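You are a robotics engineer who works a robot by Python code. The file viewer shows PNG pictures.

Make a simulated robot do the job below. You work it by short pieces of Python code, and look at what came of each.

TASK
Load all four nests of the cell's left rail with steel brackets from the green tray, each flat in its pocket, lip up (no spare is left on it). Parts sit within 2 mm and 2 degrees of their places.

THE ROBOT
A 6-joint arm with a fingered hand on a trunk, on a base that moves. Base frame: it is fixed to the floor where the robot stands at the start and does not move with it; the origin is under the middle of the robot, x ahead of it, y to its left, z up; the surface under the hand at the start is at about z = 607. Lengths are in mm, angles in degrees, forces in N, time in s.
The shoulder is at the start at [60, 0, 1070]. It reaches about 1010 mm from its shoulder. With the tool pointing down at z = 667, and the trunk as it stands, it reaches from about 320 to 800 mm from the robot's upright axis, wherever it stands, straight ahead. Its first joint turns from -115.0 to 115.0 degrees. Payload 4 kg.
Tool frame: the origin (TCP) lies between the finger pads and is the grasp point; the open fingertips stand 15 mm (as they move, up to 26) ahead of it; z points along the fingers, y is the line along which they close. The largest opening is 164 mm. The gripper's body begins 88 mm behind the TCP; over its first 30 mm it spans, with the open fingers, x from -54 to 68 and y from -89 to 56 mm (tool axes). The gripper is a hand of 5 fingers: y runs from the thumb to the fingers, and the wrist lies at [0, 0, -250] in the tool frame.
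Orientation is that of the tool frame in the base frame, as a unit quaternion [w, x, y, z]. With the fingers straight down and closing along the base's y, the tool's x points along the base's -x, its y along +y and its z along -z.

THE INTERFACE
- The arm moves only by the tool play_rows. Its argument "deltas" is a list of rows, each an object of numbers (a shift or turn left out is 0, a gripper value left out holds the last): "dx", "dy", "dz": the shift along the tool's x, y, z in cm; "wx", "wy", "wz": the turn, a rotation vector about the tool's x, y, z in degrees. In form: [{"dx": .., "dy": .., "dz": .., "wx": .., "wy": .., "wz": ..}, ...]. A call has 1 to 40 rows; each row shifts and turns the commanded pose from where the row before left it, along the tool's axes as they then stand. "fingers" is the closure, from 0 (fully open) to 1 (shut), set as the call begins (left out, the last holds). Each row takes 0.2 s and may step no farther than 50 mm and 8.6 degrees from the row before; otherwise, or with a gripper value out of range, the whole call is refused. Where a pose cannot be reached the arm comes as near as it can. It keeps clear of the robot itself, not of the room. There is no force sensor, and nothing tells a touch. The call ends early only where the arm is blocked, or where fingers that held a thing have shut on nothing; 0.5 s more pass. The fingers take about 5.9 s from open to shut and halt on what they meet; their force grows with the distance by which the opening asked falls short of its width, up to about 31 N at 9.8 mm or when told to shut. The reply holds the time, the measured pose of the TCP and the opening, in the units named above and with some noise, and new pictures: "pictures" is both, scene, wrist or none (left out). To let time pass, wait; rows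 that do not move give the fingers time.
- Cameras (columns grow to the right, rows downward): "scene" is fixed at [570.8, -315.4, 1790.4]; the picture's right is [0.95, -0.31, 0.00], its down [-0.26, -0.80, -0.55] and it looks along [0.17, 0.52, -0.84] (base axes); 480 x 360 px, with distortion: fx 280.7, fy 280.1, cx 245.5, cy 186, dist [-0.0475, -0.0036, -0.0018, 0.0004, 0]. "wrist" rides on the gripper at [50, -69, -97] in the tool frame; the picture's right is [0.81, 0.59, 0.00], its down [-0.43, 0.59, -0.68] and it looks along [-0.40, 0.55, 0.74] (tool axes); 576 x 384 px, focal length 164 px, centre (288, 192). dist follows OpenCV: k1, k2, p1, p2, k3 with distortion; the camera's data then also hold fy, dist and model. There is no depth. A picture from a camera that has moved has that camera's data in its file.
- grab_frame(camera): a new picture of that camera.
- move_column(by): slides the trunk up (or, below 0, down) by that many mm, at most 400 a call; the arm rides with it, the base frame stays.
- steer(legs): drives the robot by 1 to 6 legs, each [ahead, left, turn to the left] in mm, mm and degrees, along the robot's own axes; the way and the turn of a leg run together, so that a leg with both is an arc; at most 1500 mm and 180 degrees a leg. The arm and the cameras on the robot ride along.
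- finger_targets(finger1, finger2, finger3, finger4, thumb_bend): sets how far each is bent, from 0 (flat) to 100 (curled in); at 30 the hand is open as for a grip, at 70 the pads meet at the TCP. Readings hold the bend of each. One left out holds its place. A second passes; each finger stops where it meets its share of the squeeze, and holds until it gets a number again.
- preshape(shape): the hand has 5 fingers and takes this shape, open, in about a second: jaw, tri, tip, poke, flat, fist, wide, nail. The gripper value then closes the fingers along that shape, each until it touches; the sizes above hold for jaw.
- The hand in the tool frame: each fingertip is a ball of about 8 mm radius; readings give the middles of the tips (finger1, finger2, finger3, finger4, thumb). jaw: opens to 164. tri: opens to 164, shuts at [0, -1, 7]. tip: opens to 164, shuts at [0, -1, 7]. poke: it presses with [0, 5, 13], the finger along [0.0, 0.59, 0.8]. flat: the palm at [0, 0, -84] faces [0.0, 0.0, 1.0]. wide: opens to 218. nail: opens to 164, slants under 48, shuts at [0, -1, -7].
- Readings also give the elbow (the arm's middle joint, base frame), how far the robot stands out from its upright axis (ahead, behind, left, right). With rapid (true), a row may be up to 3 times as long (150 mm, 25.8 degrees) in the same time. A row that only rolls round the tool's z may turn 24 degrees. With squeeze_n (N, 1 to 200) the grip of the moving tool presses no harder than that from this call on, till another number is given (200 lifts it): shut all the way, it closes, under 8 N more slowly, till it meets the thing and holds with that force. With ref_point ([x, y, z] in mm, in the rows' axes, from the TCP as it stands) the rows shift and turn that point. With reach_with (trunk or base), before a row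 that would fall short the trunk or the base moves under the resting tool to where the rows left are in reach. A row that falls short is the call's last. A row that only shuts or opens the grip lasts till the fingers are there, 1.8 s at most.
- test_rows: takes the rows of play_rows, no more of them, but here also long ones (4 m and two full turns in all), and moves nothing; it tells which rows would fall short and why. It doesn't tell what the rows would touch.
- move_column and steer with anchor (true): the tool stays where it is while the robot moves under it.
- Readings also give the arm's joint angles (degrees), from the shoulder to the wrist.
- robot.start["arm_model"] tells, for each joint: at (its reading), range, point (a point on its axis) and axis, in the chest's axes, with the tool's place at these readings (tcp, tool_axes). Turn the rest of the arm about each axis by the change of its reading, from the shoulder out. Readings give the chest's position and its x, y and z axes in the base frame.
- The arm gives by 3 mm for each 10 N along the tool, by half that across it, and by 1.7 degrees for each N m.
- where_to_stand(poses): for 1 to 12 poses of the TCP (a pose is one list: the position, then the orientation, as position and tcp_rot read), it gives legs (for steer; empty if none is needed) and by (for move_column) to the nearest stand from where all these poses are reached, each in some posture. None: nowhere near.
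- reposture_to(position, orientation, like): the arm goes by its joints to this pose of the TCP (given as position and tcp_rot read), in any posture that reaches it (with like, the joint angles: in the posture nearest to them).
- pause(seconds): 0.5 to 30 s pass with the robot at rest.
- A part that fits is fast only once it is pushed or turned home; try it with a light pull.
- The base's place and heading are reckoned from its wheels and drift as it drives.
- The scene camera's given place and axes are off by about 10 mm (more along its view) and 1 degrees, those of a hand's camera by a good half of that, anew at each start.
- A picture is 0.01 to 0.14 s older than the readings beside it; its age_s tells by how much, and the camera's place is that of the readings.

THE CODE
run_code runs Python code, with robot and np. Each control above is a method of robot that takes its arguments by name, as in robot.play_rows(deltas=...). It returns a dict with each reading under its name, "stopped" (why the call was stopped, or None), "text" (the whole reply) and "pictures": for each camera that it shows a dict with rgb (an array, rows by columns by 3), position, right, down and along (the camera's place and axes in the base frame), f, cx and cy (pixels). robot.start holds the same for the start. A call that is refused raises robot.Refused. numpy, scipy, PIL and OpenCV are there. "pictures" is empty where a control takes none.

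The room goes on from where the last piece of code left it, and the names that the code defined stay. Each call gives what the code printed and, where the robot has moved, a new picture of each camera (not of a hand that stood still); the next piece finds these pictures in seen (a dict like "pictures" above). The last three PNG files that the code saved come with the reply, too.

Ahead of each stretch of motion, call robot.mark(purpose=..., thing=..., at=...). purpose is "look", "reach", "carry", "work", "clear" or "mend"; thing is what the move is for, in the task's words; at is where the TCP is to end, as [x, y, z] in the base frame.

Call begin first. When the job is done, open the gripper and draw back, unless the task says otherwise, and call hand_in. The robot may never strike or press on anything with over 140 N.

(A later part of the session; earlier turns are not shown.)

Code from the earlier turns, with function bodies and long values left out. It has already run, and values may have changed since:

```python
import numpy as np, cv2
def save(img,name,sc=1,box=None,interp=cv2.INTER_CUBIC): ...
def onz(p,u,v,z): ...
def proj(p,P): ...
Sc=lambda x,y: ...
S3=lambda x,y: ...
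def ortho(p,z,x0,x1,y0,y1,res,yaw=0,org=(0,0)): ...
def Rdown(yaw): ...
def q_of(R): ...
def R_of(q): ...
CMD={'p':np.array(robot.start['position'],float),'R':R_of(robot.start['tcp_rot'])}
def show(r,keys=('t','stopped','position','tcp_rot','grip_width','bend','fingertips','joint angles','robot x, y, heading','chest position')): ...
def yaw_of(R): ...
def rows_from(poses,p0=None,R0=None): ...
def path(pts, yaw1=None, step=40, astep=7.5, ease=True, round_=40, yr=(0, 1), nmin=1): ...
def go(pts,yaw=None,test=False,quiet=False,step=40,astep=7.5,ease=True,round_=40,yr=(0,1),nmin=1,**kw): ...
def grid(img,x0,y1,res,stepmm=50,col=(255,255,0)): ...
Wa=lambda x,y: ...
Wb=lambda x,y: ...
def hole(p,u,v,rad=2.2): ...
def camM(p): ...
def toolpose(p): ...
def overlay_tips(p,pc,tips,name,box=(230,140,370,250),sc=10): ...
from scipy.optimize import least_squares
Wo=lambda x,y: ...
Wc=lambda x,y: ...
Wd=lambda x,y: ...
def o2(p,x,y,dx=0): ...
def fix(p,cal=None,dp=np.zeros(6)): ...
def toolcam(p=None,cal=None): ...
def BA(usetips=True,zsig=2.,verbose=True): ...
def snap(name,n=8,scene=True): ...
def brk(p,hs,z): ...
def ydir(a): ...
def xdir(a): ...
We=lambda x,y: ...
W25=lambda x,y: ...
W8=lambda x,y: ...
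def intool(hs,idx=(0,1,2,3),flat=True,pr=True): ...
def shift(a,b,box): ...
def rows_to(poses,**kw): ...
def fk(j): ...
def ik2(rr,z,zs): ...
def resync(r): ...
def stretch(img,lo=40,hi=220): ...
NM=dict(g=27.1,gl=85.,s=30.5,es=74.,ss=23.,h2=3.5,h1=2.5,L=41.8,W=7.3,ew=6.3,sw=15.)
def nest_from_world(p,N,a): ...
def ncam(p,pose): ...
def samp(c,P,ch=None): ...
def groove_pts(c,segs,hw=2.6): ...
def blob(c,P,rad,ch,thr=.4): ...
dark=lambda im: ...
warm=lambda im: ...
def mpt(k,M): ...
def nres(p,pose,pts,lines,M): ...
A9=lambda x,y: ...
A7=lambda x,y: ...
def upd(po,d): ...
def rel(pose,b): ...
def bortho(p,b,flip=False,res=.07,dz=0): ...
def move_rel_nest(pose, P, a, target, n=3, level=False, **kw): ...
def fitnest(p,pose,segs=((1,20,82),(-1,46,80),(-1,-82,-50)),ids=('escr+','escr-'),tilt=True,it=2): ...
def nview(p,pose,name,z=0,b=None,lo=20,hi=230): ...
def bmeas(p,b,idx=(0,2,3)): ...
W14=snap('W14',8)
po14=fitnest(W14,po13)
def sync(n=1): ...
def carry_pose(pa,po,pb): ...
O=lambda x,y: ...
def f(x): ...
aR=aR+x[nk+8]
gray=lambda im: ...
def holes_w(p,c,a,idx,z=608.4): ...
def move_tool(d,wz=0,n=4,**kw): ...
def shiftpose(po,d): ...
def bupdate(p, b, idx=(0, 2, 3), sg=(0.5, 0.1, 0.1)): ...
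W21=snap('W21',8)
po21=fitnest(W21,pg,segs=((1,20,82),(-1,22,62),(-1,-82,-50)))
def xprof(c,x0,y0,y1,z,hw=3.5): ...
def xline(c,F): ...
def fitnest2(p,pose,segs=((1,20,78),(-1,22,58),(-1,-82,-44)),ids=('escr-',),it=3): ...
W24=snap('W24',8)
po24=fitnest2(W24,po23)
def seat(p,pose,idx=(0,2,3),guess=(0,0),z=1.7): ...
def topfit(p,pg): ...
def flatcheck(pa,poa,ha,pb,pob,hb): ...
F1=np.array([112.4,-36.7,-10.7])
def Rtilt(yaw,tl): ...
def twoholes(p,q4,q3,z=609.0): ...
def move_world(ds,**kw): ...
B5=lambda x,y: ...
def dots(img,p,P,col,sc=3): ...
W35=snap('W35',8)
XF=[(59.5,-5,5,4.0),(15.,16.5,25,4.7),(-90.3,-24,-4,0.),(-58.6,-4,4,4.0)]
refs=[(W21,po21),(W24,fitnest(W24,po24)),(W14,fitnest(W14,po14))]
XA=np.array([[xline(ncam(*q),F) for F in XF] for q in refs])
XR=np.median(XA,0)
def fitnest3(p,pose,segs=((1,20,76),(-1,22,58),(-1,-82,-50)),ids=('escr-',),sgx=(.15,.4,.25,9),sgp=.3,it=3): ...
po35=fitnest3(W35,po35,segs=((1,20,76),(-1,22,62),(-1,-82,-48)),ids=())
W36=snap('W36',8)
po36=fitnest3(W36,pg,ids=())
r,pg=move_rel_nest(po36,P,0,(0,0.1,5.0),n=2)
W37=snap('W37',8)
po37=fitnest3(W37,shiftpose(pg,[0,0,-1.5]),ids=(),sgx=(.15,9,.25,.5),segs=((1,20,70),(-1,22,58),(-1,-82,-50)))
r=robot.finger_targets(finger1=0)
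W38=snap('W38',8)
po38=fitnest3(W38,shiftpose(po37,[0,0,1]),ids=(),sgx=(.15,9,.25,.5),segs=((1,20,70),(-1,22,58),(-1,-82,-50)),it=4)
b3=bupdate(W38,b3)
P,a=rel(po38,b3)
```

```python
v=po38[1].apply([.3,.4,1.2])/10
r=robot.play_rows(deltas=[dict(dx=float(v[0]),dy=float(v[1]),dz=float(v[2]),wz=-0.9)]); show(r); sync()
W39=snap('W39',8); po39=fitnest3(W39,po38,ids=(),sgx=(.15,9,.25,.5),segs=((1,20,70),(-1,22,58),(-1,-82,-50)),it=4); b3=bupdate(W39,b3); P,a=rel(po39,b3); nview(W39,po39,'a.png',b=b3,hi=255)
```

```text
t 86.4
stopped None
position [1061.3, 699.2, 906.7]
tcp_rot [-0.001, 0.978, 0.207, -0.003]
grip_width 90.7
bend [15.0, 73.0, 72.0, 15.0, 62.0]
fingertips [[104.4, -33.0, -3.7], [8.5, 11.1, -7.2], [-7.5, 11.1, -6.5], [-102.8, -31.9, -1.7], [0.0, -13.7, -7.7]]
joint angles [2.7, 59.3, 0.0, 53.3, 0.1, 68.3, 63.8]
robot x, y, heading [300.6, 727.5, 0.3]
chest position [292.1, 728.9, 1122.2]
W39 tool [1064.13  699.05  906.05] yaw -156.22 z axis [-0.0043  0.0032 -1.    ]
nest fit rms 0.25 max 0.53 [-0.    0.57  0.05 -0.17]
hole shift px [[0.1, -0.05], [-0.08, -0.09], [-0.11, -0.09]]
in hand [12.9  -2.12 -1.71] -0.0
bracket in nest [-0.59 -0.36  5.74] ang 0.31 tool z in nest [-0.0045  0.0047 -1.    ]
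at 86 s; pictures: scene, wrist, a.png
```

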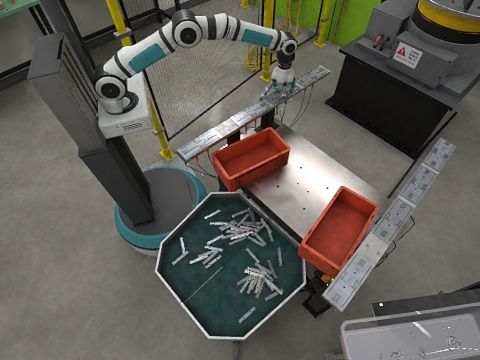

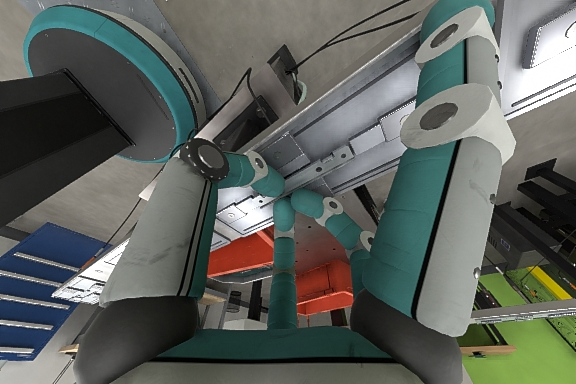

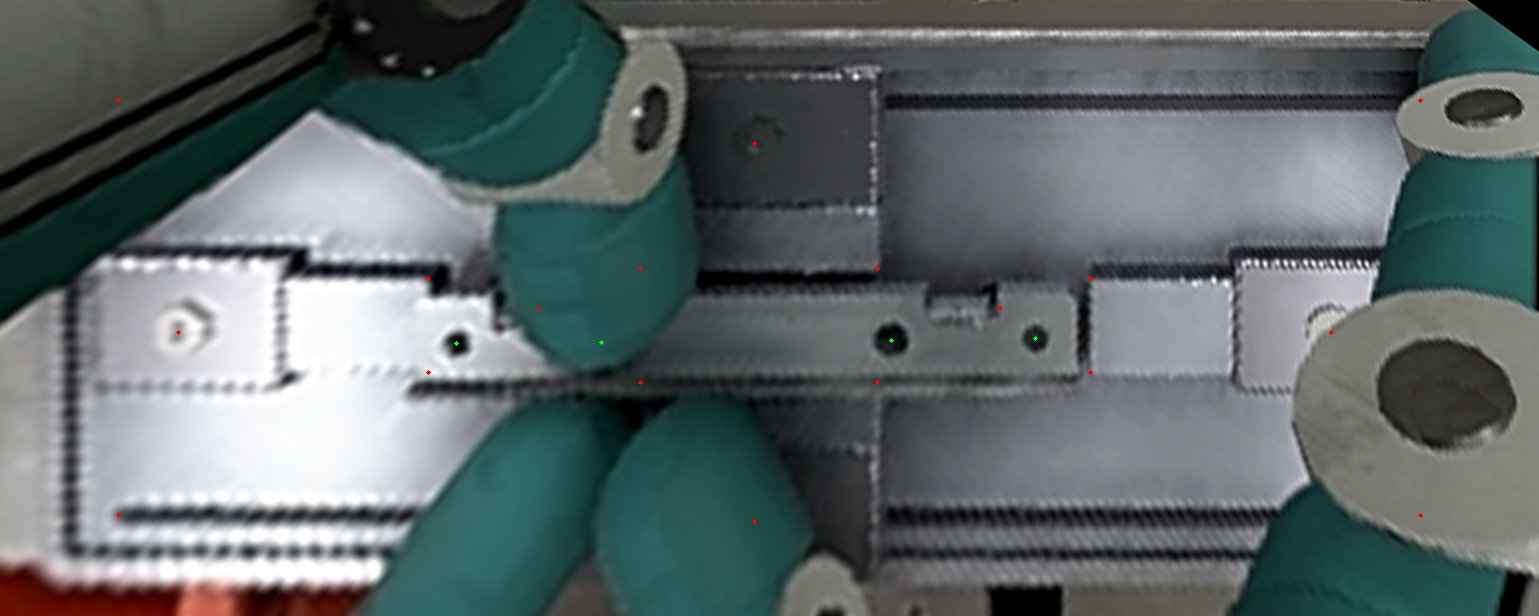

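```python
robot.mark(purpose='clear',thing='steel bracket in the third nest',at=[1035,665,955])
r=robot.play_rows(deltas=[dict(dx=.04),{},{}],fingers=0.86); show(r); sync()
W40=snap('W40',8); po40=fitnest3(W40,po39,ids=(),sgx=(.15,9,.25,.5),it=4); nview(W40,po40,'a.png',hi=255); hs40=seat(W40,po40)
```

```text
t 88.2
stopped None
position [1063.3, 700.8, 905.8]
tcp_rot [-0.002, 0.978, 0.207, -0.001]
grip_width 23.5
bend [0.0, 71.0, 71.0, 0.0, 58.0]
fingertips [[112.6, -36.7, -10.7], [11.3, 16.0, -7.9], [-11.7, 16.6, -8.2], [-112.2, -37.3, -11.2], [-0.4, -18.4, -8.1]]
joint angles [2.6, 59.3, 0.0, 53.3, 0.1, 68.1, 63.8]
robot x, y, heading [300.6, 727.5, 0.3]
chest position [292.3, 728.9, 1122.3]
W40 tool [1064.82  699.97  905.38] yaw -156.16 z axis [-0.0033  0.0026 -1.    ]
nest fit rms 0.27 max 0.46 [ 0.   -2.44  0.04 -0.2 ]
holes [[-36.14, -0.21], [17.32, 0.71], [34.99, 0.94]] centre [-0.58  0.36] len 71.15 ang 0.93
at 88 s; pictures: scene, wrist, a.png
```

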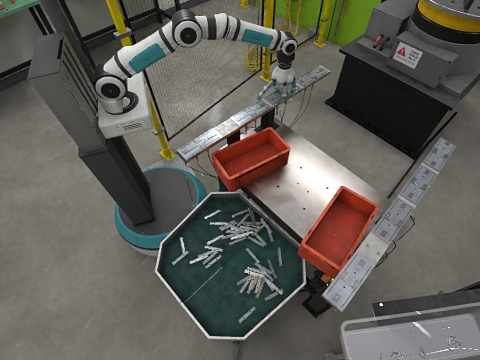

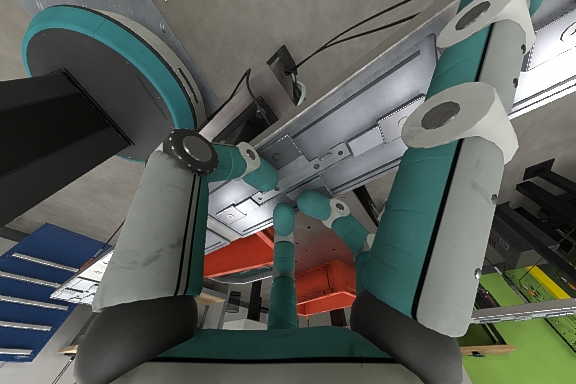

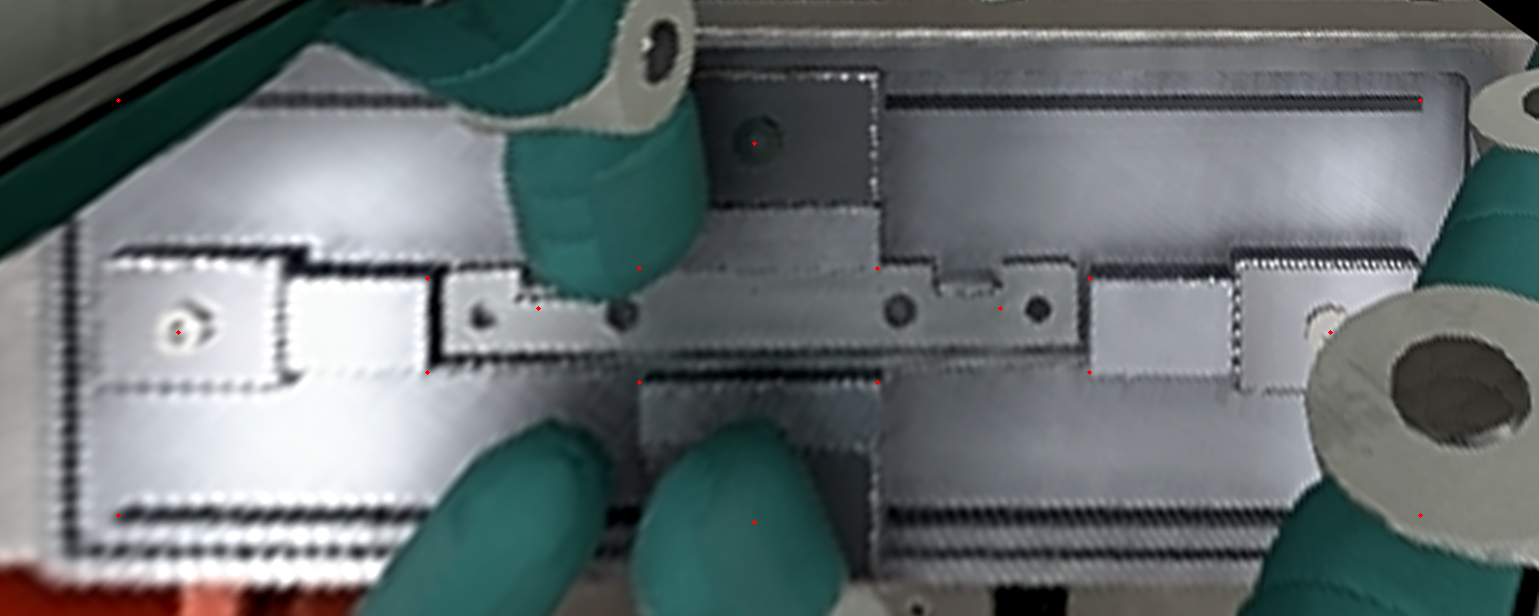

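```python
t,R=toolpose(W40); N3w=t+R.apply(po40[0]); print('N3',N3w)
p0=CMD['p'].copy(); g=p0-36*xdir(aR)-22*ydir(aR)+[0,0,52]
r=go([p0+[0,0,37],g],CMD['yaw']-2,step=25,round_=25,yr=(.4,1)); sync()
W41=snap('W41',8); pg=carry_pose(W40,po40,W41)
po41=topfit(W41,pg); nview(W41,po41,'a.png'); hs41=seat(W41,po41,(0,1,2,3))
flatcheck(W40,po40,hs40,W41,po41,hs41)
c=ncam(W35,po35); s4=blob(c,(208-NM['es'],0,NM['h2']),6,warm); print('next screw',onz(c,*s4,NM['h2']),onz(c,552,19,NM['h2']))
c=ncam(W21,po21); print('N2->N3 screw',onz(c,535,33,NM['h2']))
```

```text
N3 [1075.29235545  706.95689332  901.65436315]
t 89.6
stopped None
position [1039.0, 665.1, 957.5]
tcp_rot [-0.002, 0.982, 0.19, -0.001]
grip_width 23.5
bend [0.0, 71.0, 71.0, 0.0, 58.0]
fingertips [[112.6, -36.7, -10.7], [11.3, 16.0, -7.9], [-11.7, 16.6, -8.2], [-112.2, -37.3, -11.2], [-0.4, -18.4, -8.1]]
joint angles [5.6, 51.3, 0.0, 60.3, 0.2, 69.3, 62.7]
robot x, y, heading [300.6, 727.5, 0.3]
chest position [292.1, 728.6, 1122.3]
rows 5 err [ 0.  -1.2 -0.3] yaw -158.1
W41 tool [1040.46  665.16  957.24] yaw -158.09 z axis [-0.0033  0.0044 -1.    ]
nest fit rms 0.17 max 0.44
holes [[-36.04, -0.11], [-18.4, 0.25], [17.13, 0.75], [34.7, 0.97]] centre [-0.67  0.43] len 70.75 ang 0.87
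[-35.98  -0.06   1.92]
[17.21  0.65  1.51]
[34.88  0.81  1.37]
next screw [133.25678184  -0.24492448   4.69853575] [1.33424040e+02 2.21117840e-02 4.69853575e+00]
N2->N3 screw [132.906944     1.10600275   4.69853575]
at 90 s; pictures: scene, wrist, a.png
```

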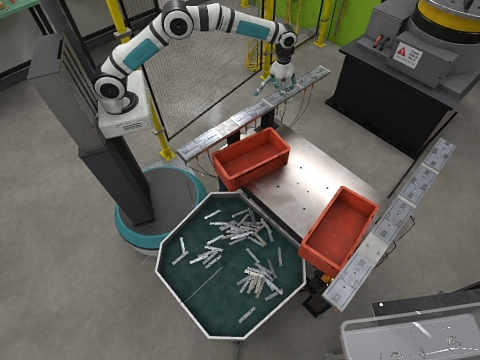

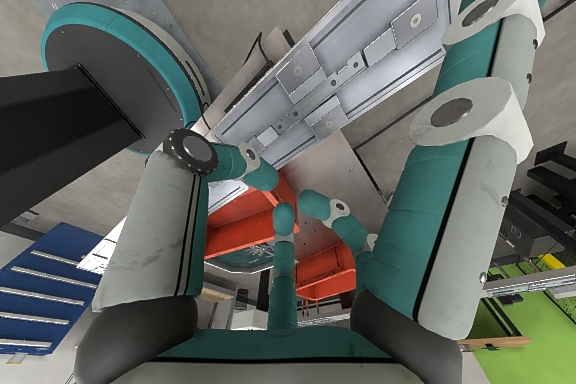

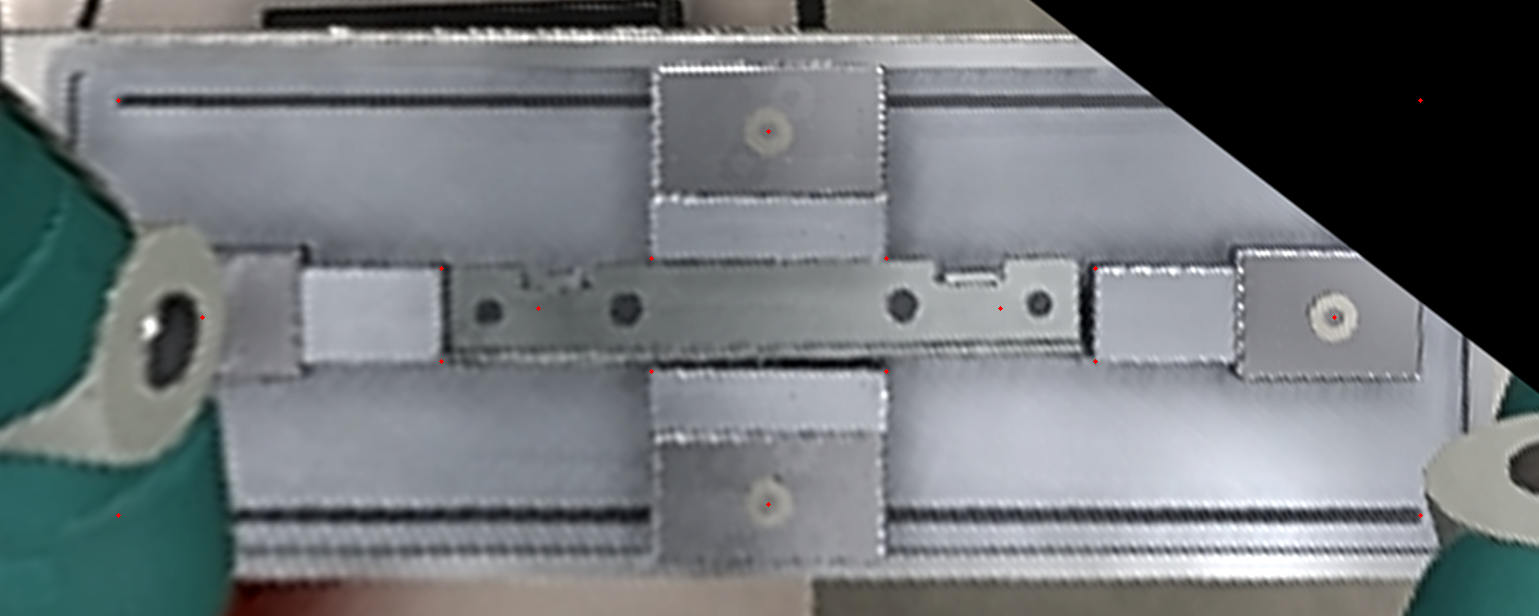

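```python
cE=np.array([552,110.,609]); aE=22.2; yE=aE-180
g=cE+4*xdir(aE)-6*ydir(aE); g[2]=645
robot.mark(purpose='reach',thing='fourth steel bracket in the green tray',at=[float(g[0]),float(g[1]),607])
pts=[(650,300,957),(g[0]+4,g[1]+15,770),g]
ps,_=path(pts,yE,42,8,True,110)
for p,R in ps: print(p.round(0),(p+R.apply(F1)).round(0),(p+R.apply(F1*[-1,1,1])).round(0),(p+R.apply([60,-85,-100])).round(0))
go(pts,yE,step=42,round_=110,test=True)
```

```text
[1027.  654.  957.] [1118.  730.  968.] [909. 646. 968.] [1051.  755. 1057.]
[1005.  633.  957.] [1095.  709.  968.] [887. 625. 968.] [1029.  734. 1057.]
[975. 605. 957.] [1065.  681.  968.] [857. 597. 968.] [ 999.  706. 1057.]
[945. 577. 957.] [1035.  653.  968.] [827. 569. 968.] [ 969.  678. 1057.]
[915. 549. 957.] [1005.  625.  968.] [797. 541. 968.] [ 939.  650. 1057.]
[885. 521. 957.] [976. 597. 968.] [767. 513. 968.] [ 909.  622. 1057.]
[855. 493. 957.] [946. 569. 968.] [737. 484. 968.] [ 879.  594. 1057.]
[825. 464. 957.] [916. 541. 968.] [707. 456. 968.] [ 849.  566. 1057.]
[795. 436. 957.] [886. 513. 968.] [677. 428. 968.] [ 819.  538. 1057.]
[765. 408. 957.] [856. 485. 968.] [647. 400. 968.] [ 789.  510. 1057.]
[736. 380. 957.] [826. 456. 968.] [618. 372. 968.] [ 759.  482. 1057.]
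[706. 352. 955.] [797. 428. 966.] [588. 344. 966.] [ 730.  453. 1055.]
[679. 322. 948.] [769. 398. 958.] [561. 314. 958.] [ 703.  424. 1048.]
[655. 292. 934.] [745. 369. 944.] [537. 284. 944.] [ 678.  394. 1034.]
[634. 263. 914.] [725. 339. 924.] [516. 255. 924.] [ 658.  364. 1014.]
[618. 235. 889.] [708. 311. 899.] [500. 226. 899.] [642. 336. 989.]
[605. 208. 861.] [695. 284. 871.] [487. 200. 871.] [628. 309. 961.]
[592. 181. 832.] [682. 258. 843.] [474. 173. 843.] [615. 283. 932.]
[580. 156. 802.] [670. 233. 813.] [462. 148. 813.] [603. 258. 902.]
[569. 135. 769.] [659. 211. 780.] [451. 126. 780.] [593. 236. 869.]
[562. 119. 732.] [652. 195. 743.] [444. 110. 743.] [585. 220. 832.]
[559. 112. 692.] [650. 188. 702.] [442. 103. 702.] [583. 213. 792.]
[558. 108. 661.] [649. 184. 672.] [441.  99. 672.] [582. 209. 761.]
[558. 106. 645.] [648. 182. 656.] [440.  97. 656.] [581. 207. 745.]
24 every row is in reach
fingertips at the last pose, as now bent (base frame): [[648.0, 183.0, 658.0], [574.0, 95.0, 655.0], [552.0, 87.0, 655.0], [440.0, 98.0, 658.0], [550.0, 124.0, 655.0]]
at 90 s; pictures: scene, wrist
```

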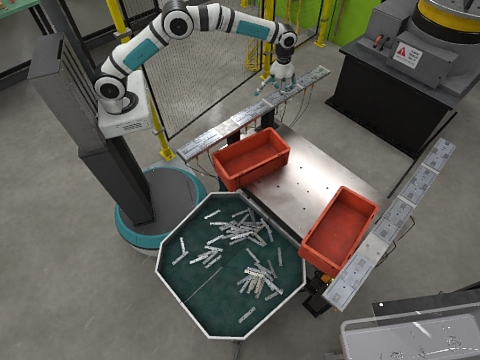

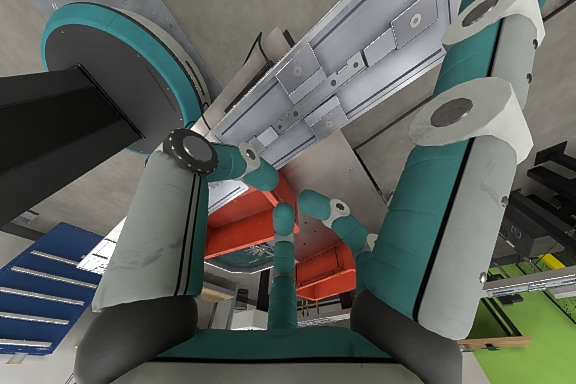

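```python
g[2]=632; pts[-1]=g
r=go(pts,yE,step=42,round_=110); sync()
W42=snap('W42',8); save(W42['rgb'],'b.png',6,(200,40,450,250)); save(grid(ortho(fix(W42),609,-70,130,-30,80,0.13,aE,cE[:2]),-70,80,.13,10),'a.png')
```

```text
t 95.5
stopped None
position [556.1, 105.0, 633.6]
tcp_rot [0.002, 0.982, 0.189, 0.0]
grip_width 23.6
bend [0.0, 71.0, 71.0, 0.0, 58.0]
fingertips [[112.6, -36.7, -10.7], [11.3, 16.0, -7.9], [-11.7, 16.6, -8.2], [-112.2, -37.3, -11.2], [-0.4, -18.4, -8.1]]
joint angles [72.2, 78.2, 0.0, 59.9, -1.0, 41.9, -3.1]
robot x, y, heading [300.6, 727.5, 0.3]
chest position [291.8, 726.8, 1122.3]
rows 24 err [-1.9 -1.   1.6] yaw -158.21
W42 tool [559.22 103.39 633.96] yaw -158.0 z axis [ 0.0031 -0.0031 -1.    ]
at 96 s; pictures: scene, wrist, b.png, a.png
```

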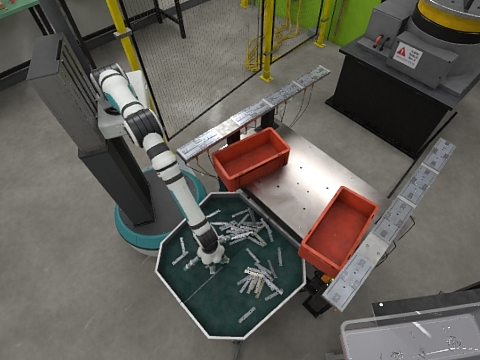

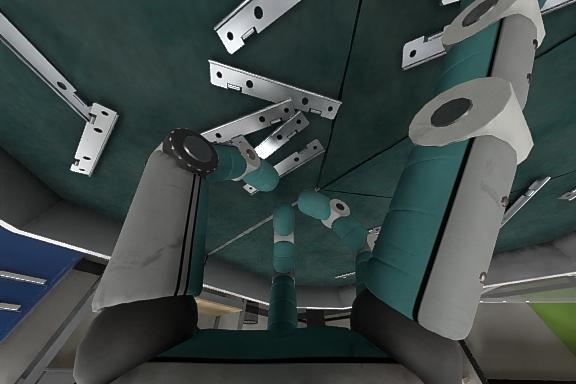

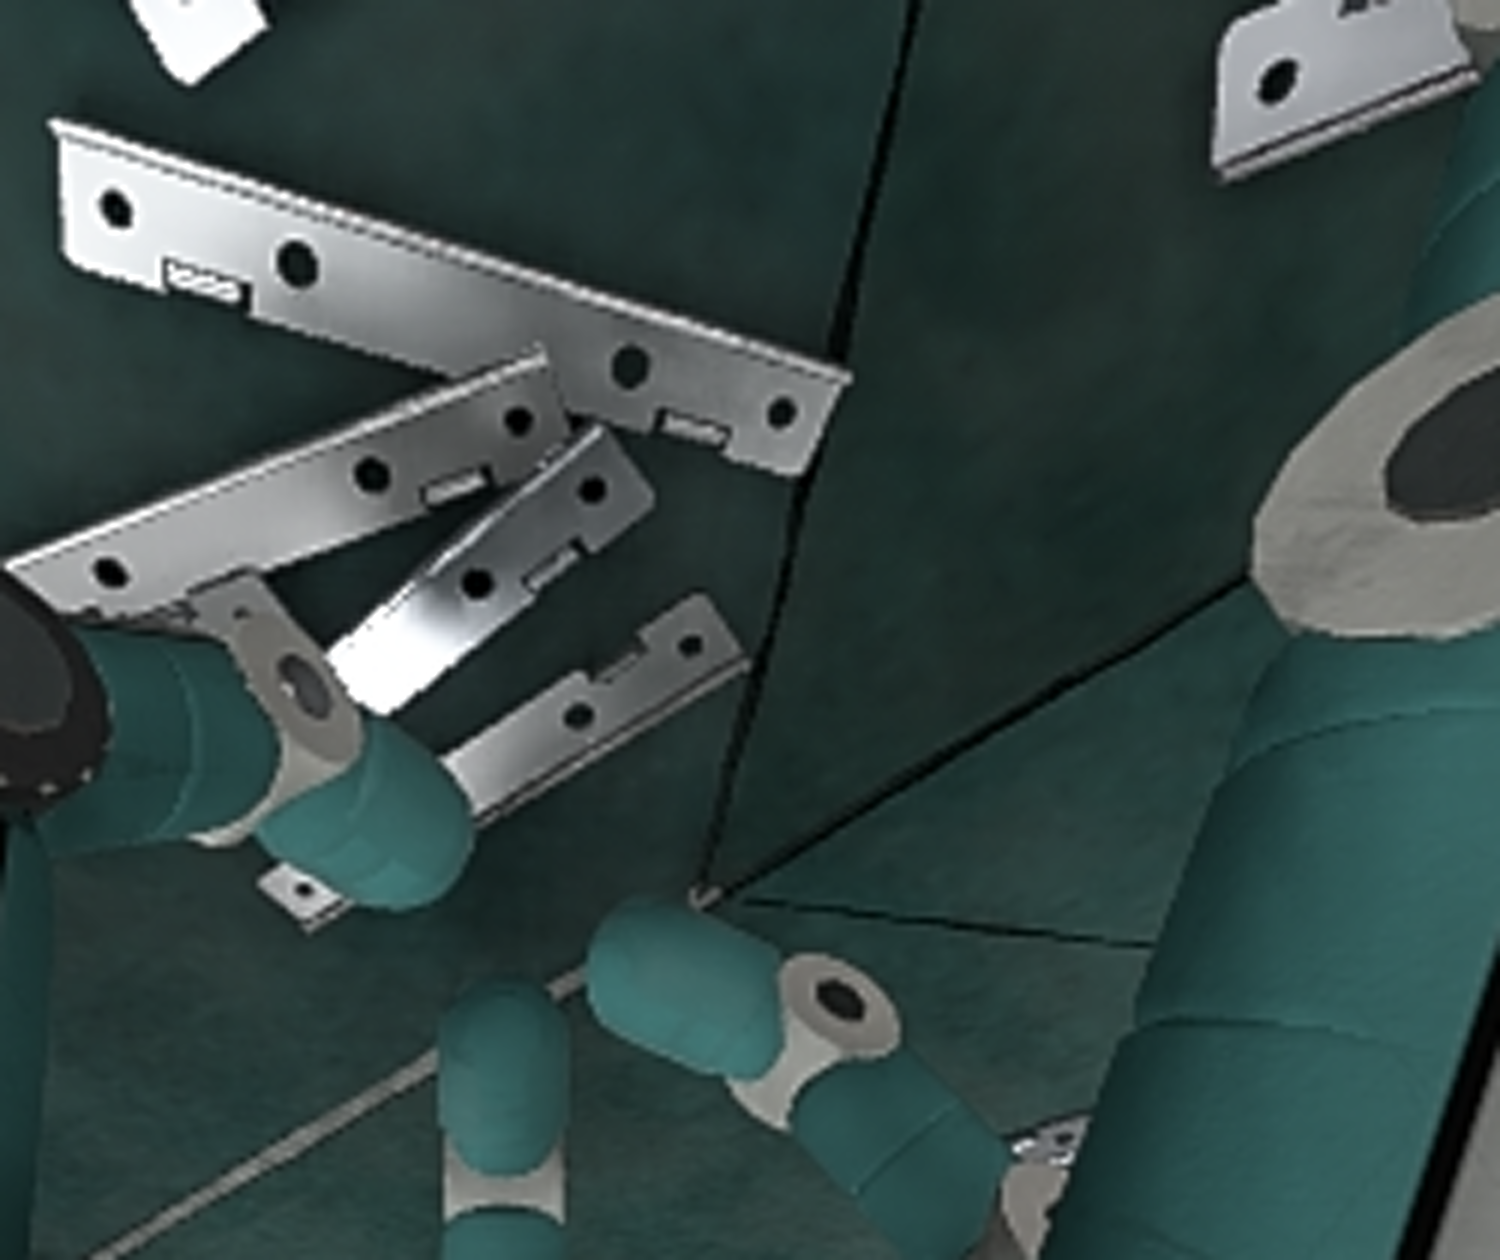

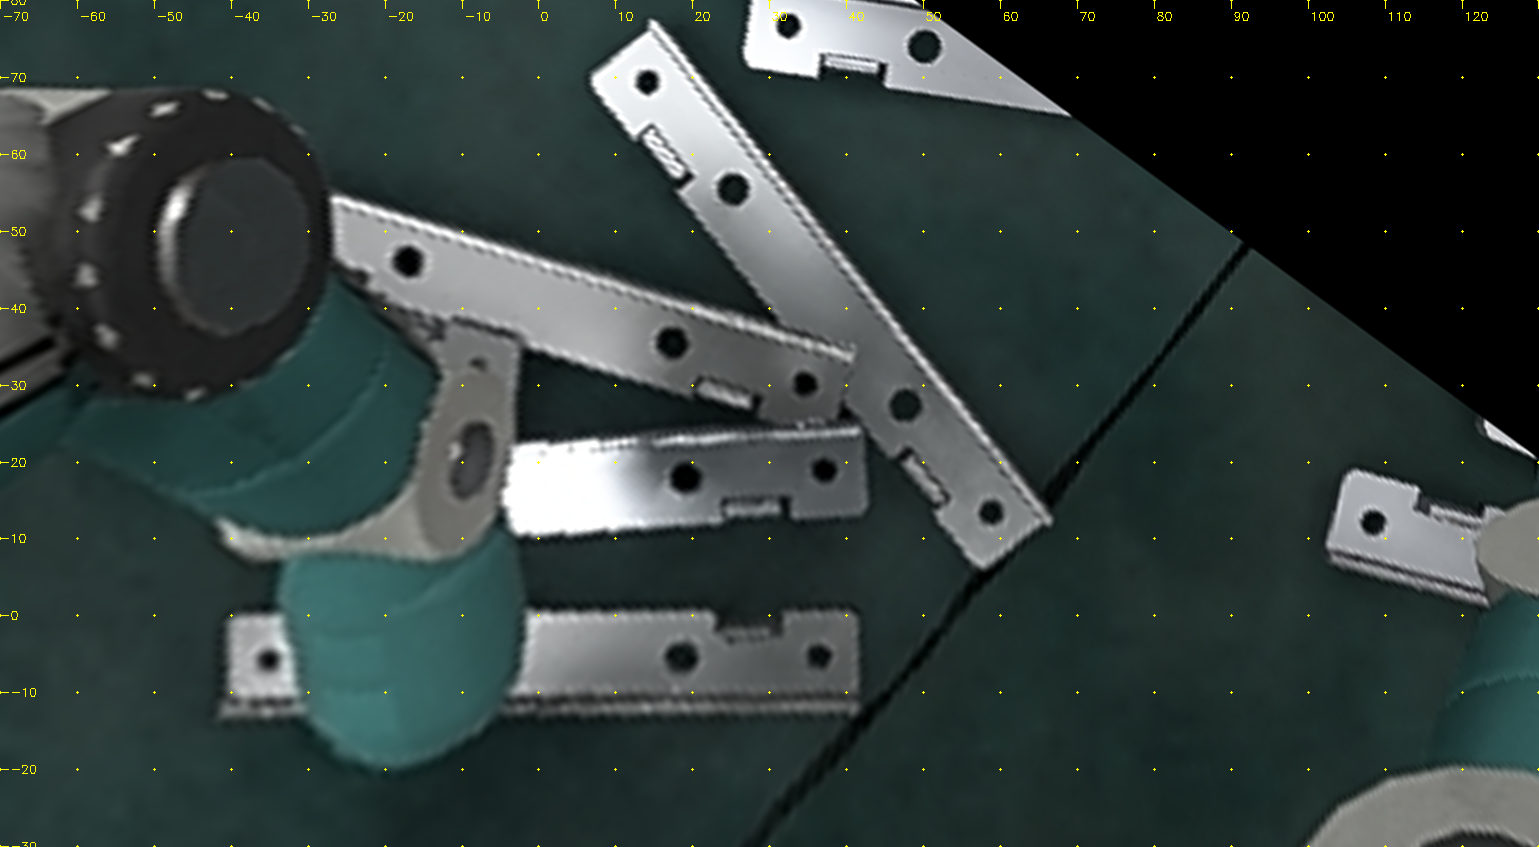

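```python
cE2=cE+0.6*xdir(aE)-5.6*ydir(aE)
hE=holes_w(W42,cE2,aE+.4,(0,2,3),609); b=intool(hE,(0,2,3))
want=np.array([-2,-19.3+12.4,3.5]); d=b[:3]-want; print(d)
r=move_tool(d,n=3)
W43=snap('W43',8); save(W43['rgb'],'a.png',8,(225,120,365,240))
b=intool(bmeas(W43,np.r_[want,b[3],0]),(0,2,3)); b=intool(bmeas(W43,b),(0,2,3))
```

```text
in tool [-2.98 -4.04 23.6 ] ang [-0.7  0. ] rms 0.02
[-0.97755948  2.86186208 20.10246398]
t 96.6
stopped None
position [556.3, 105.1, 614.5]
tcp_rot [0.002, 0.982, 0.189, 0.0]
grip_width 23.6
bend [0.0, 71.0, 71.0, 0.0, 58.0]
fingertips [[112.6, -36.7, -10.7], [11.8, 16.2, -6.6], [-11.7, 16.6, -8.2], [-112.2, -37.3, -11.2], [-0.4, -18.4, -8.1]]
joint angles [72.3, 81.3, 0.0, 56.7, -1.0, 41.9, -3.1]
robot x, y, heading [300.6, 727.5, 0.3]
chest position [291.8, 726.8, 1122.4]
W43 tool [558.77 101.15 614.23] yaw -157.94 z axis [ 6.0e-04 -2.2e-03 -1.0e+00]
hole shift px [[1.16, 0.6], [0.4, 1.22], [-0.03, 1.55]]
in tool [-2.83 -5.08  4.72] ang [-0.75  0.  ] rms 0.009
hole shift px [[-0.0, 0.0], [0.02, -0.01], [-0.01, 0.0]]
in tool [-2.83 -5.08  4.72] ang [-0.75  0.  ] rms 0.009
at 97 s; pictures: scene, wrist, a.png
```

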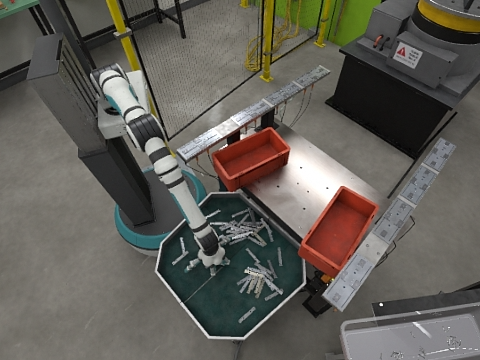

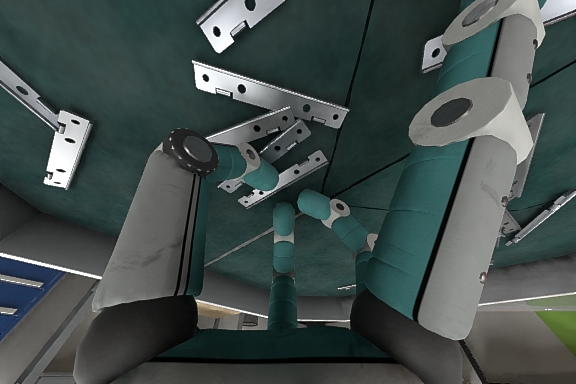

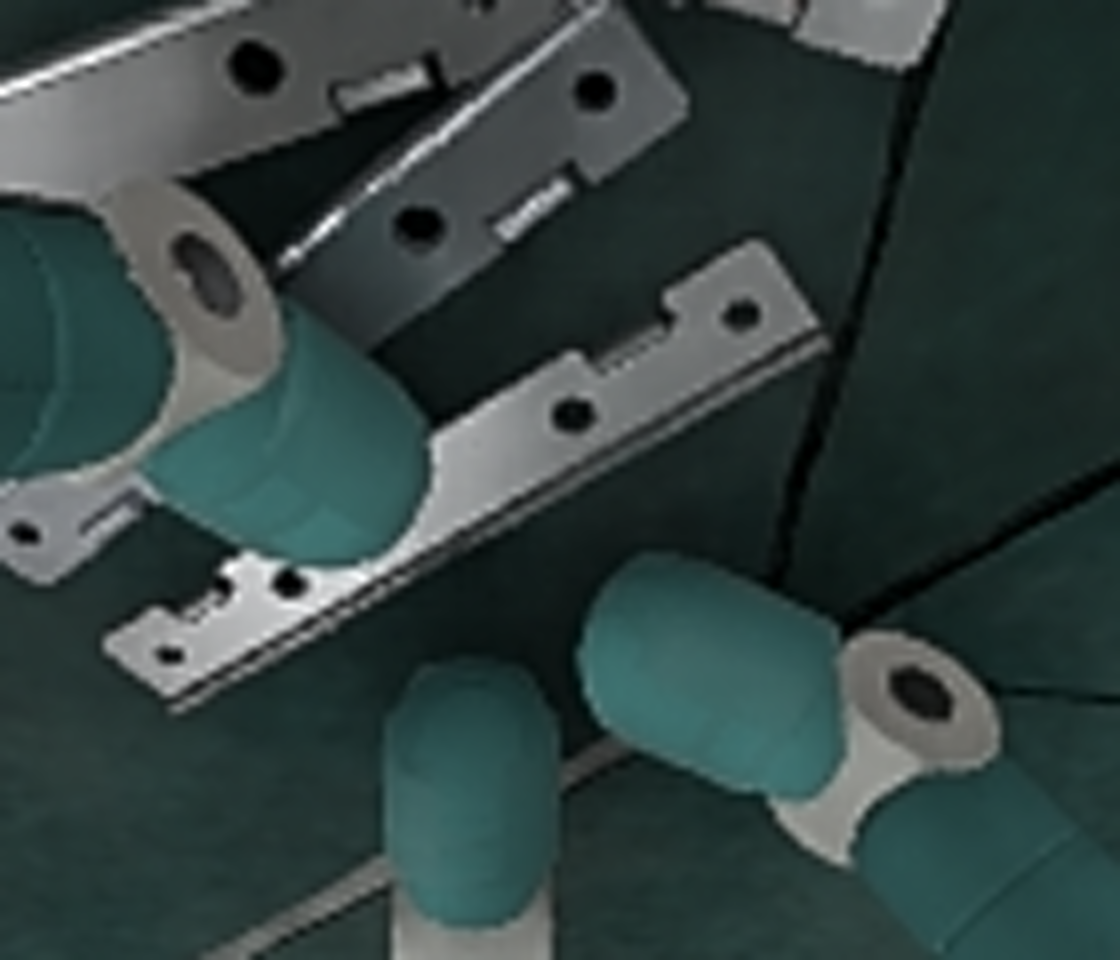

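```python
want=np.array([-2.8,-7.0,-1.8]); d=b[:3]-want; print(d)
r=move_tool(d,n=2)
W44=snap('W44',8); save(W44['rgb'],'a.png',8,(205,100,365,240))
b=intool(bmeas(W44,np.r_[want,b[3],0]),(0,2,3)); b=intool(bmeas(W44,b),(0,2,3))
print(shift(W43,W44,(243,145,258,163)),shift(W43,W44,(334,200,348,214)))
for p in (W43,W44):
    pc=fix(p); print([onz(pc,*blob(pc,np.r_[(cE+x*xdir(aE)+y*ydir(aE))[:2],z],3.6,gray),z).round(1).tolist() for x,y,z in[(19.6,18.8,611.3),(37.4,19.9,611.3),(18.5,-5.4,609)]])
```

```text
[-0.03444152  1.91727577  6.51837292]
t 97.5
stopped None
position [558.6, 100.4, 608.7]
tcp_rot [0.001, 0.982, 0.189, 0.0]
grip_width 23.7
bend [0.0, 71.0, 71.0, 0.0, 58.0]
fingertips [[112.6, -36.7, -10.7], [11.8, 16.2, -6.6], [-11.7, 16.6, -8.2], [-112.2, -37.3, -11.2], [-0.4, -18.4, -8.1]]
joint angles [72.2, 82.8, 0.0, 54.5, -1.0, 42.7, -3.1]
robot x, y, heading [300.6, 727.5, 0.3]
chest position [291.8, 726.8, 1122.4]
W44 tool [561.33  99.68 607.31] yaw -157.99 z axis [ 0.0019 -0.0011 -1.    ]
hole shift px [[-1.27, -1.4], [-1.51, -1.79], [-1.57, -1.82]]
in tool [-3.09 -8.38 -1.07] ang [-0.77  0.  ] rms 0.031
hole shift px [[0.0, 0.02], [-0.02, -0.06], [0.01, 0.04]]
in tool [-3.09 -8.38 -1.07] ang [-0.77  0.  ] rms 0.031
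[0.17 0.21] [-0.03 -0.02]
[[562.6, 134.0, 611.3], [578.5, 141.5, 611.3], [570.5, 111.3, 609.0]]
[[564.9, 135.6, 611.3], [580.7, 142.8, 611.3], [571.7, 113.6, 609.0]]
at 97 s; pictures: scene, wrist, a.png
```

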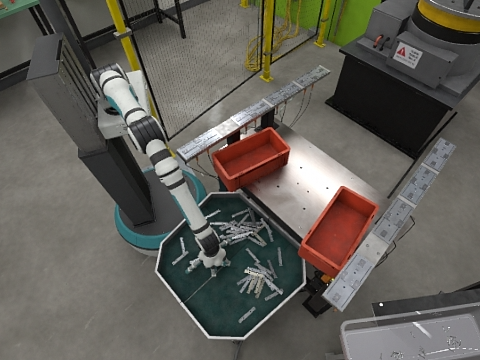

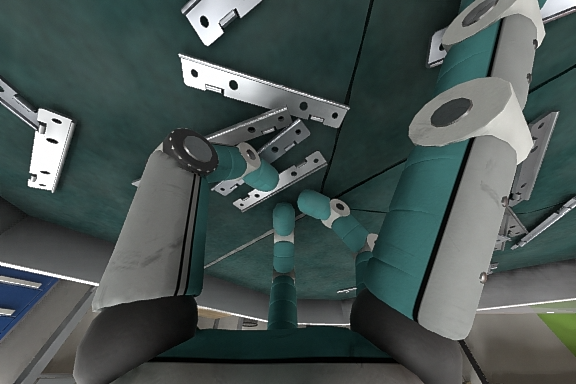

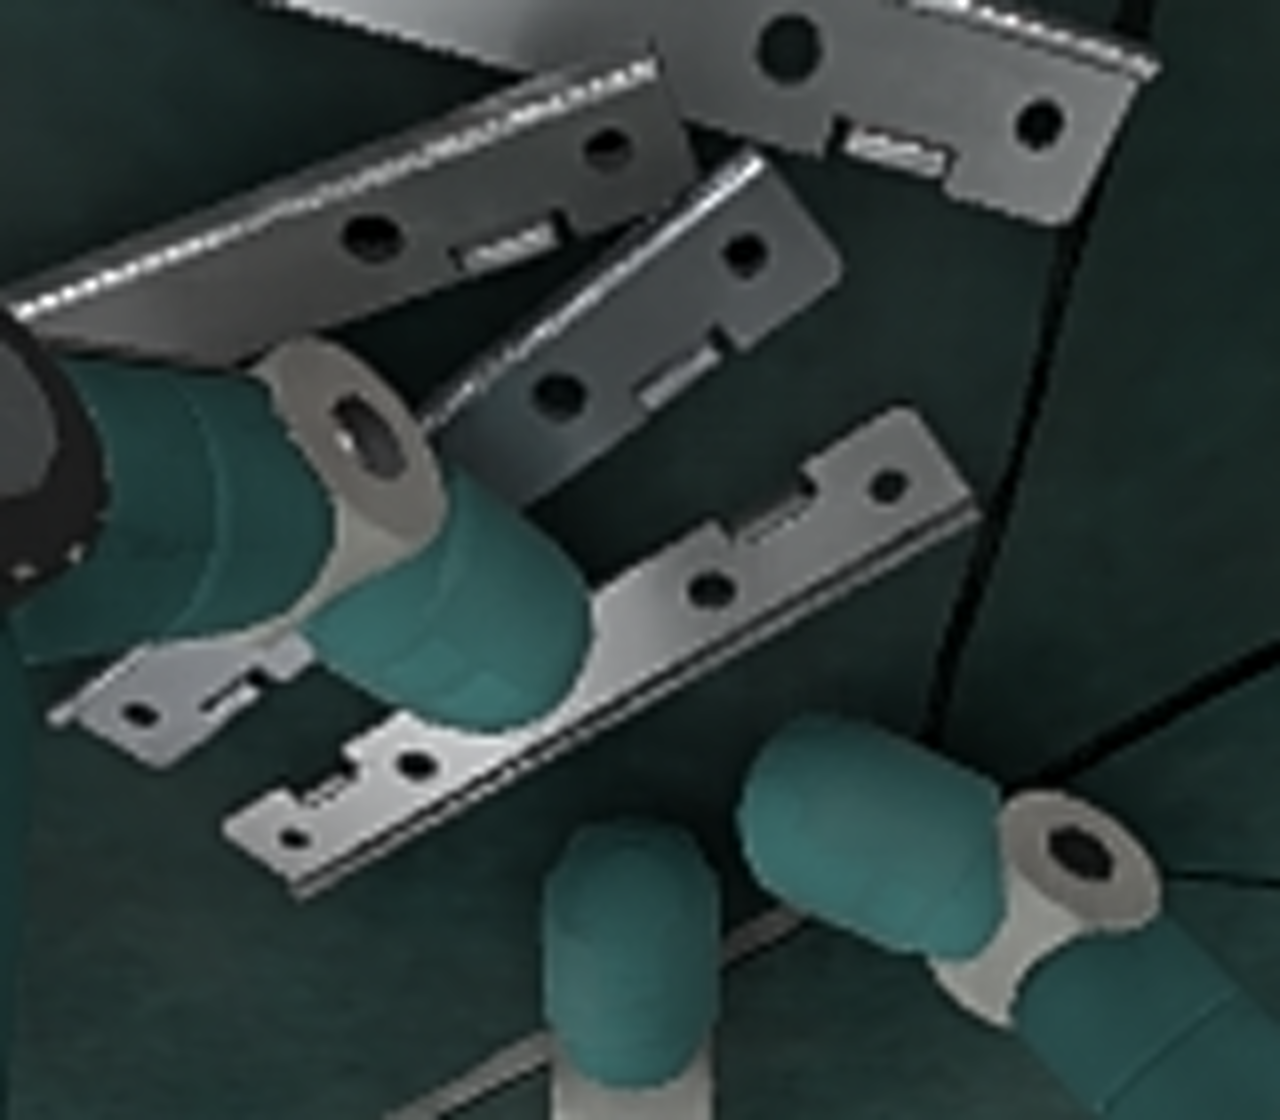

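```python
r=robot.play_rows(deltas=[dict(dy=-.17,dz=.13)]); show(r); sync()
W45=snap('W45',6); b=intool(bmeas(W45,b+[0,1,-1,0,0]),(0,2,3)); b=intool(bmeas(W45,b),(0,2,3))
save(W45['rgb'],'a.png',8,(205,100,365,240))
if b[2]<-1.3 and b[1]>-8.5:
    r=robot.play_rows(deltas=[dict(dz=float(np.clip(b[2]+2.6,0,1))/10),{},{},{},{}],fingers=0.98,squeeze_n=5); show(r); sync()
    W46=snap('W46',6); save(W46['rgb'],'b.png',8,(205,100,365,240))
```

```text
t 98.2
stopped None
position [557.9, 101.6, 608.2]
tcp_rot [0.001, 0.982, 0.19, 0.0]
grip_width 22.8
bend [0.0, 71.0, 71.0, 0.0, 59.0]
fingertips [[112.6, -36.7, -10.7], [11.4, 16.0, -8.0], [-11.7, 16.6, -8.2], [-112.2, -37.3, -11.2], [-0.1, -17.4, -7.6]]
joint angles [72.2, 82.8, 0.0, 54.7, -1.0, 42.6, -3.1]
robot x, y, heading [300.6, 727.5, 0.3]
chest position [291.7, 726.9, 1122.4]
W45 tool [560.21 100.6  608.9 ] yaw -157.96 z axis [ 1.3e-03 -9.0e-04 -1.0e+00]
hole shift px [[0.29, -0.4], [0.02, -0.35], [-0.11, -0.21]]
in tool [-3.21 -7.14 -1.36] ang [-0.77  0.  ] rms 0.02
hole shift px [[0.0, 0.01], [-0.0, -0.04], [0.0, 0.03]]
in tool [-3.21 -7.14 -1.36] ang [-0.77  0.  ] rms 0.02
t 100.0
stopped None
position [556.7, 103.3, 606.9]
tcp_rot [-0.002, 0.982, 0.19, -0.001]
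grip_width 11.5
bend [10.0, 73.0, 73.0, 11.0, 62.0]
fingertips [[108.4, -34.9, -5.5], [7.0, 10.5, -7.5], [-7.6, 10.7, -7.9], [-106.7, -34.5, -6.0], [0.4, -12.9, -7.7]]
joint angles [72.2, 82.9, 0.0, 54.5, -0.9, 42.7, -3.1]
robot x, y, heading [300.6, 727.5, 0.3]
chest position [291.6, 727.3, 1122.4]
W46 tool [560.47 100.58 608.28] yaw -158.11 z axis [ 1.2e-03  6.0e-04 -1.0e+00]
at 100 s; pictures: scene, wrist, a.png, b.png
```

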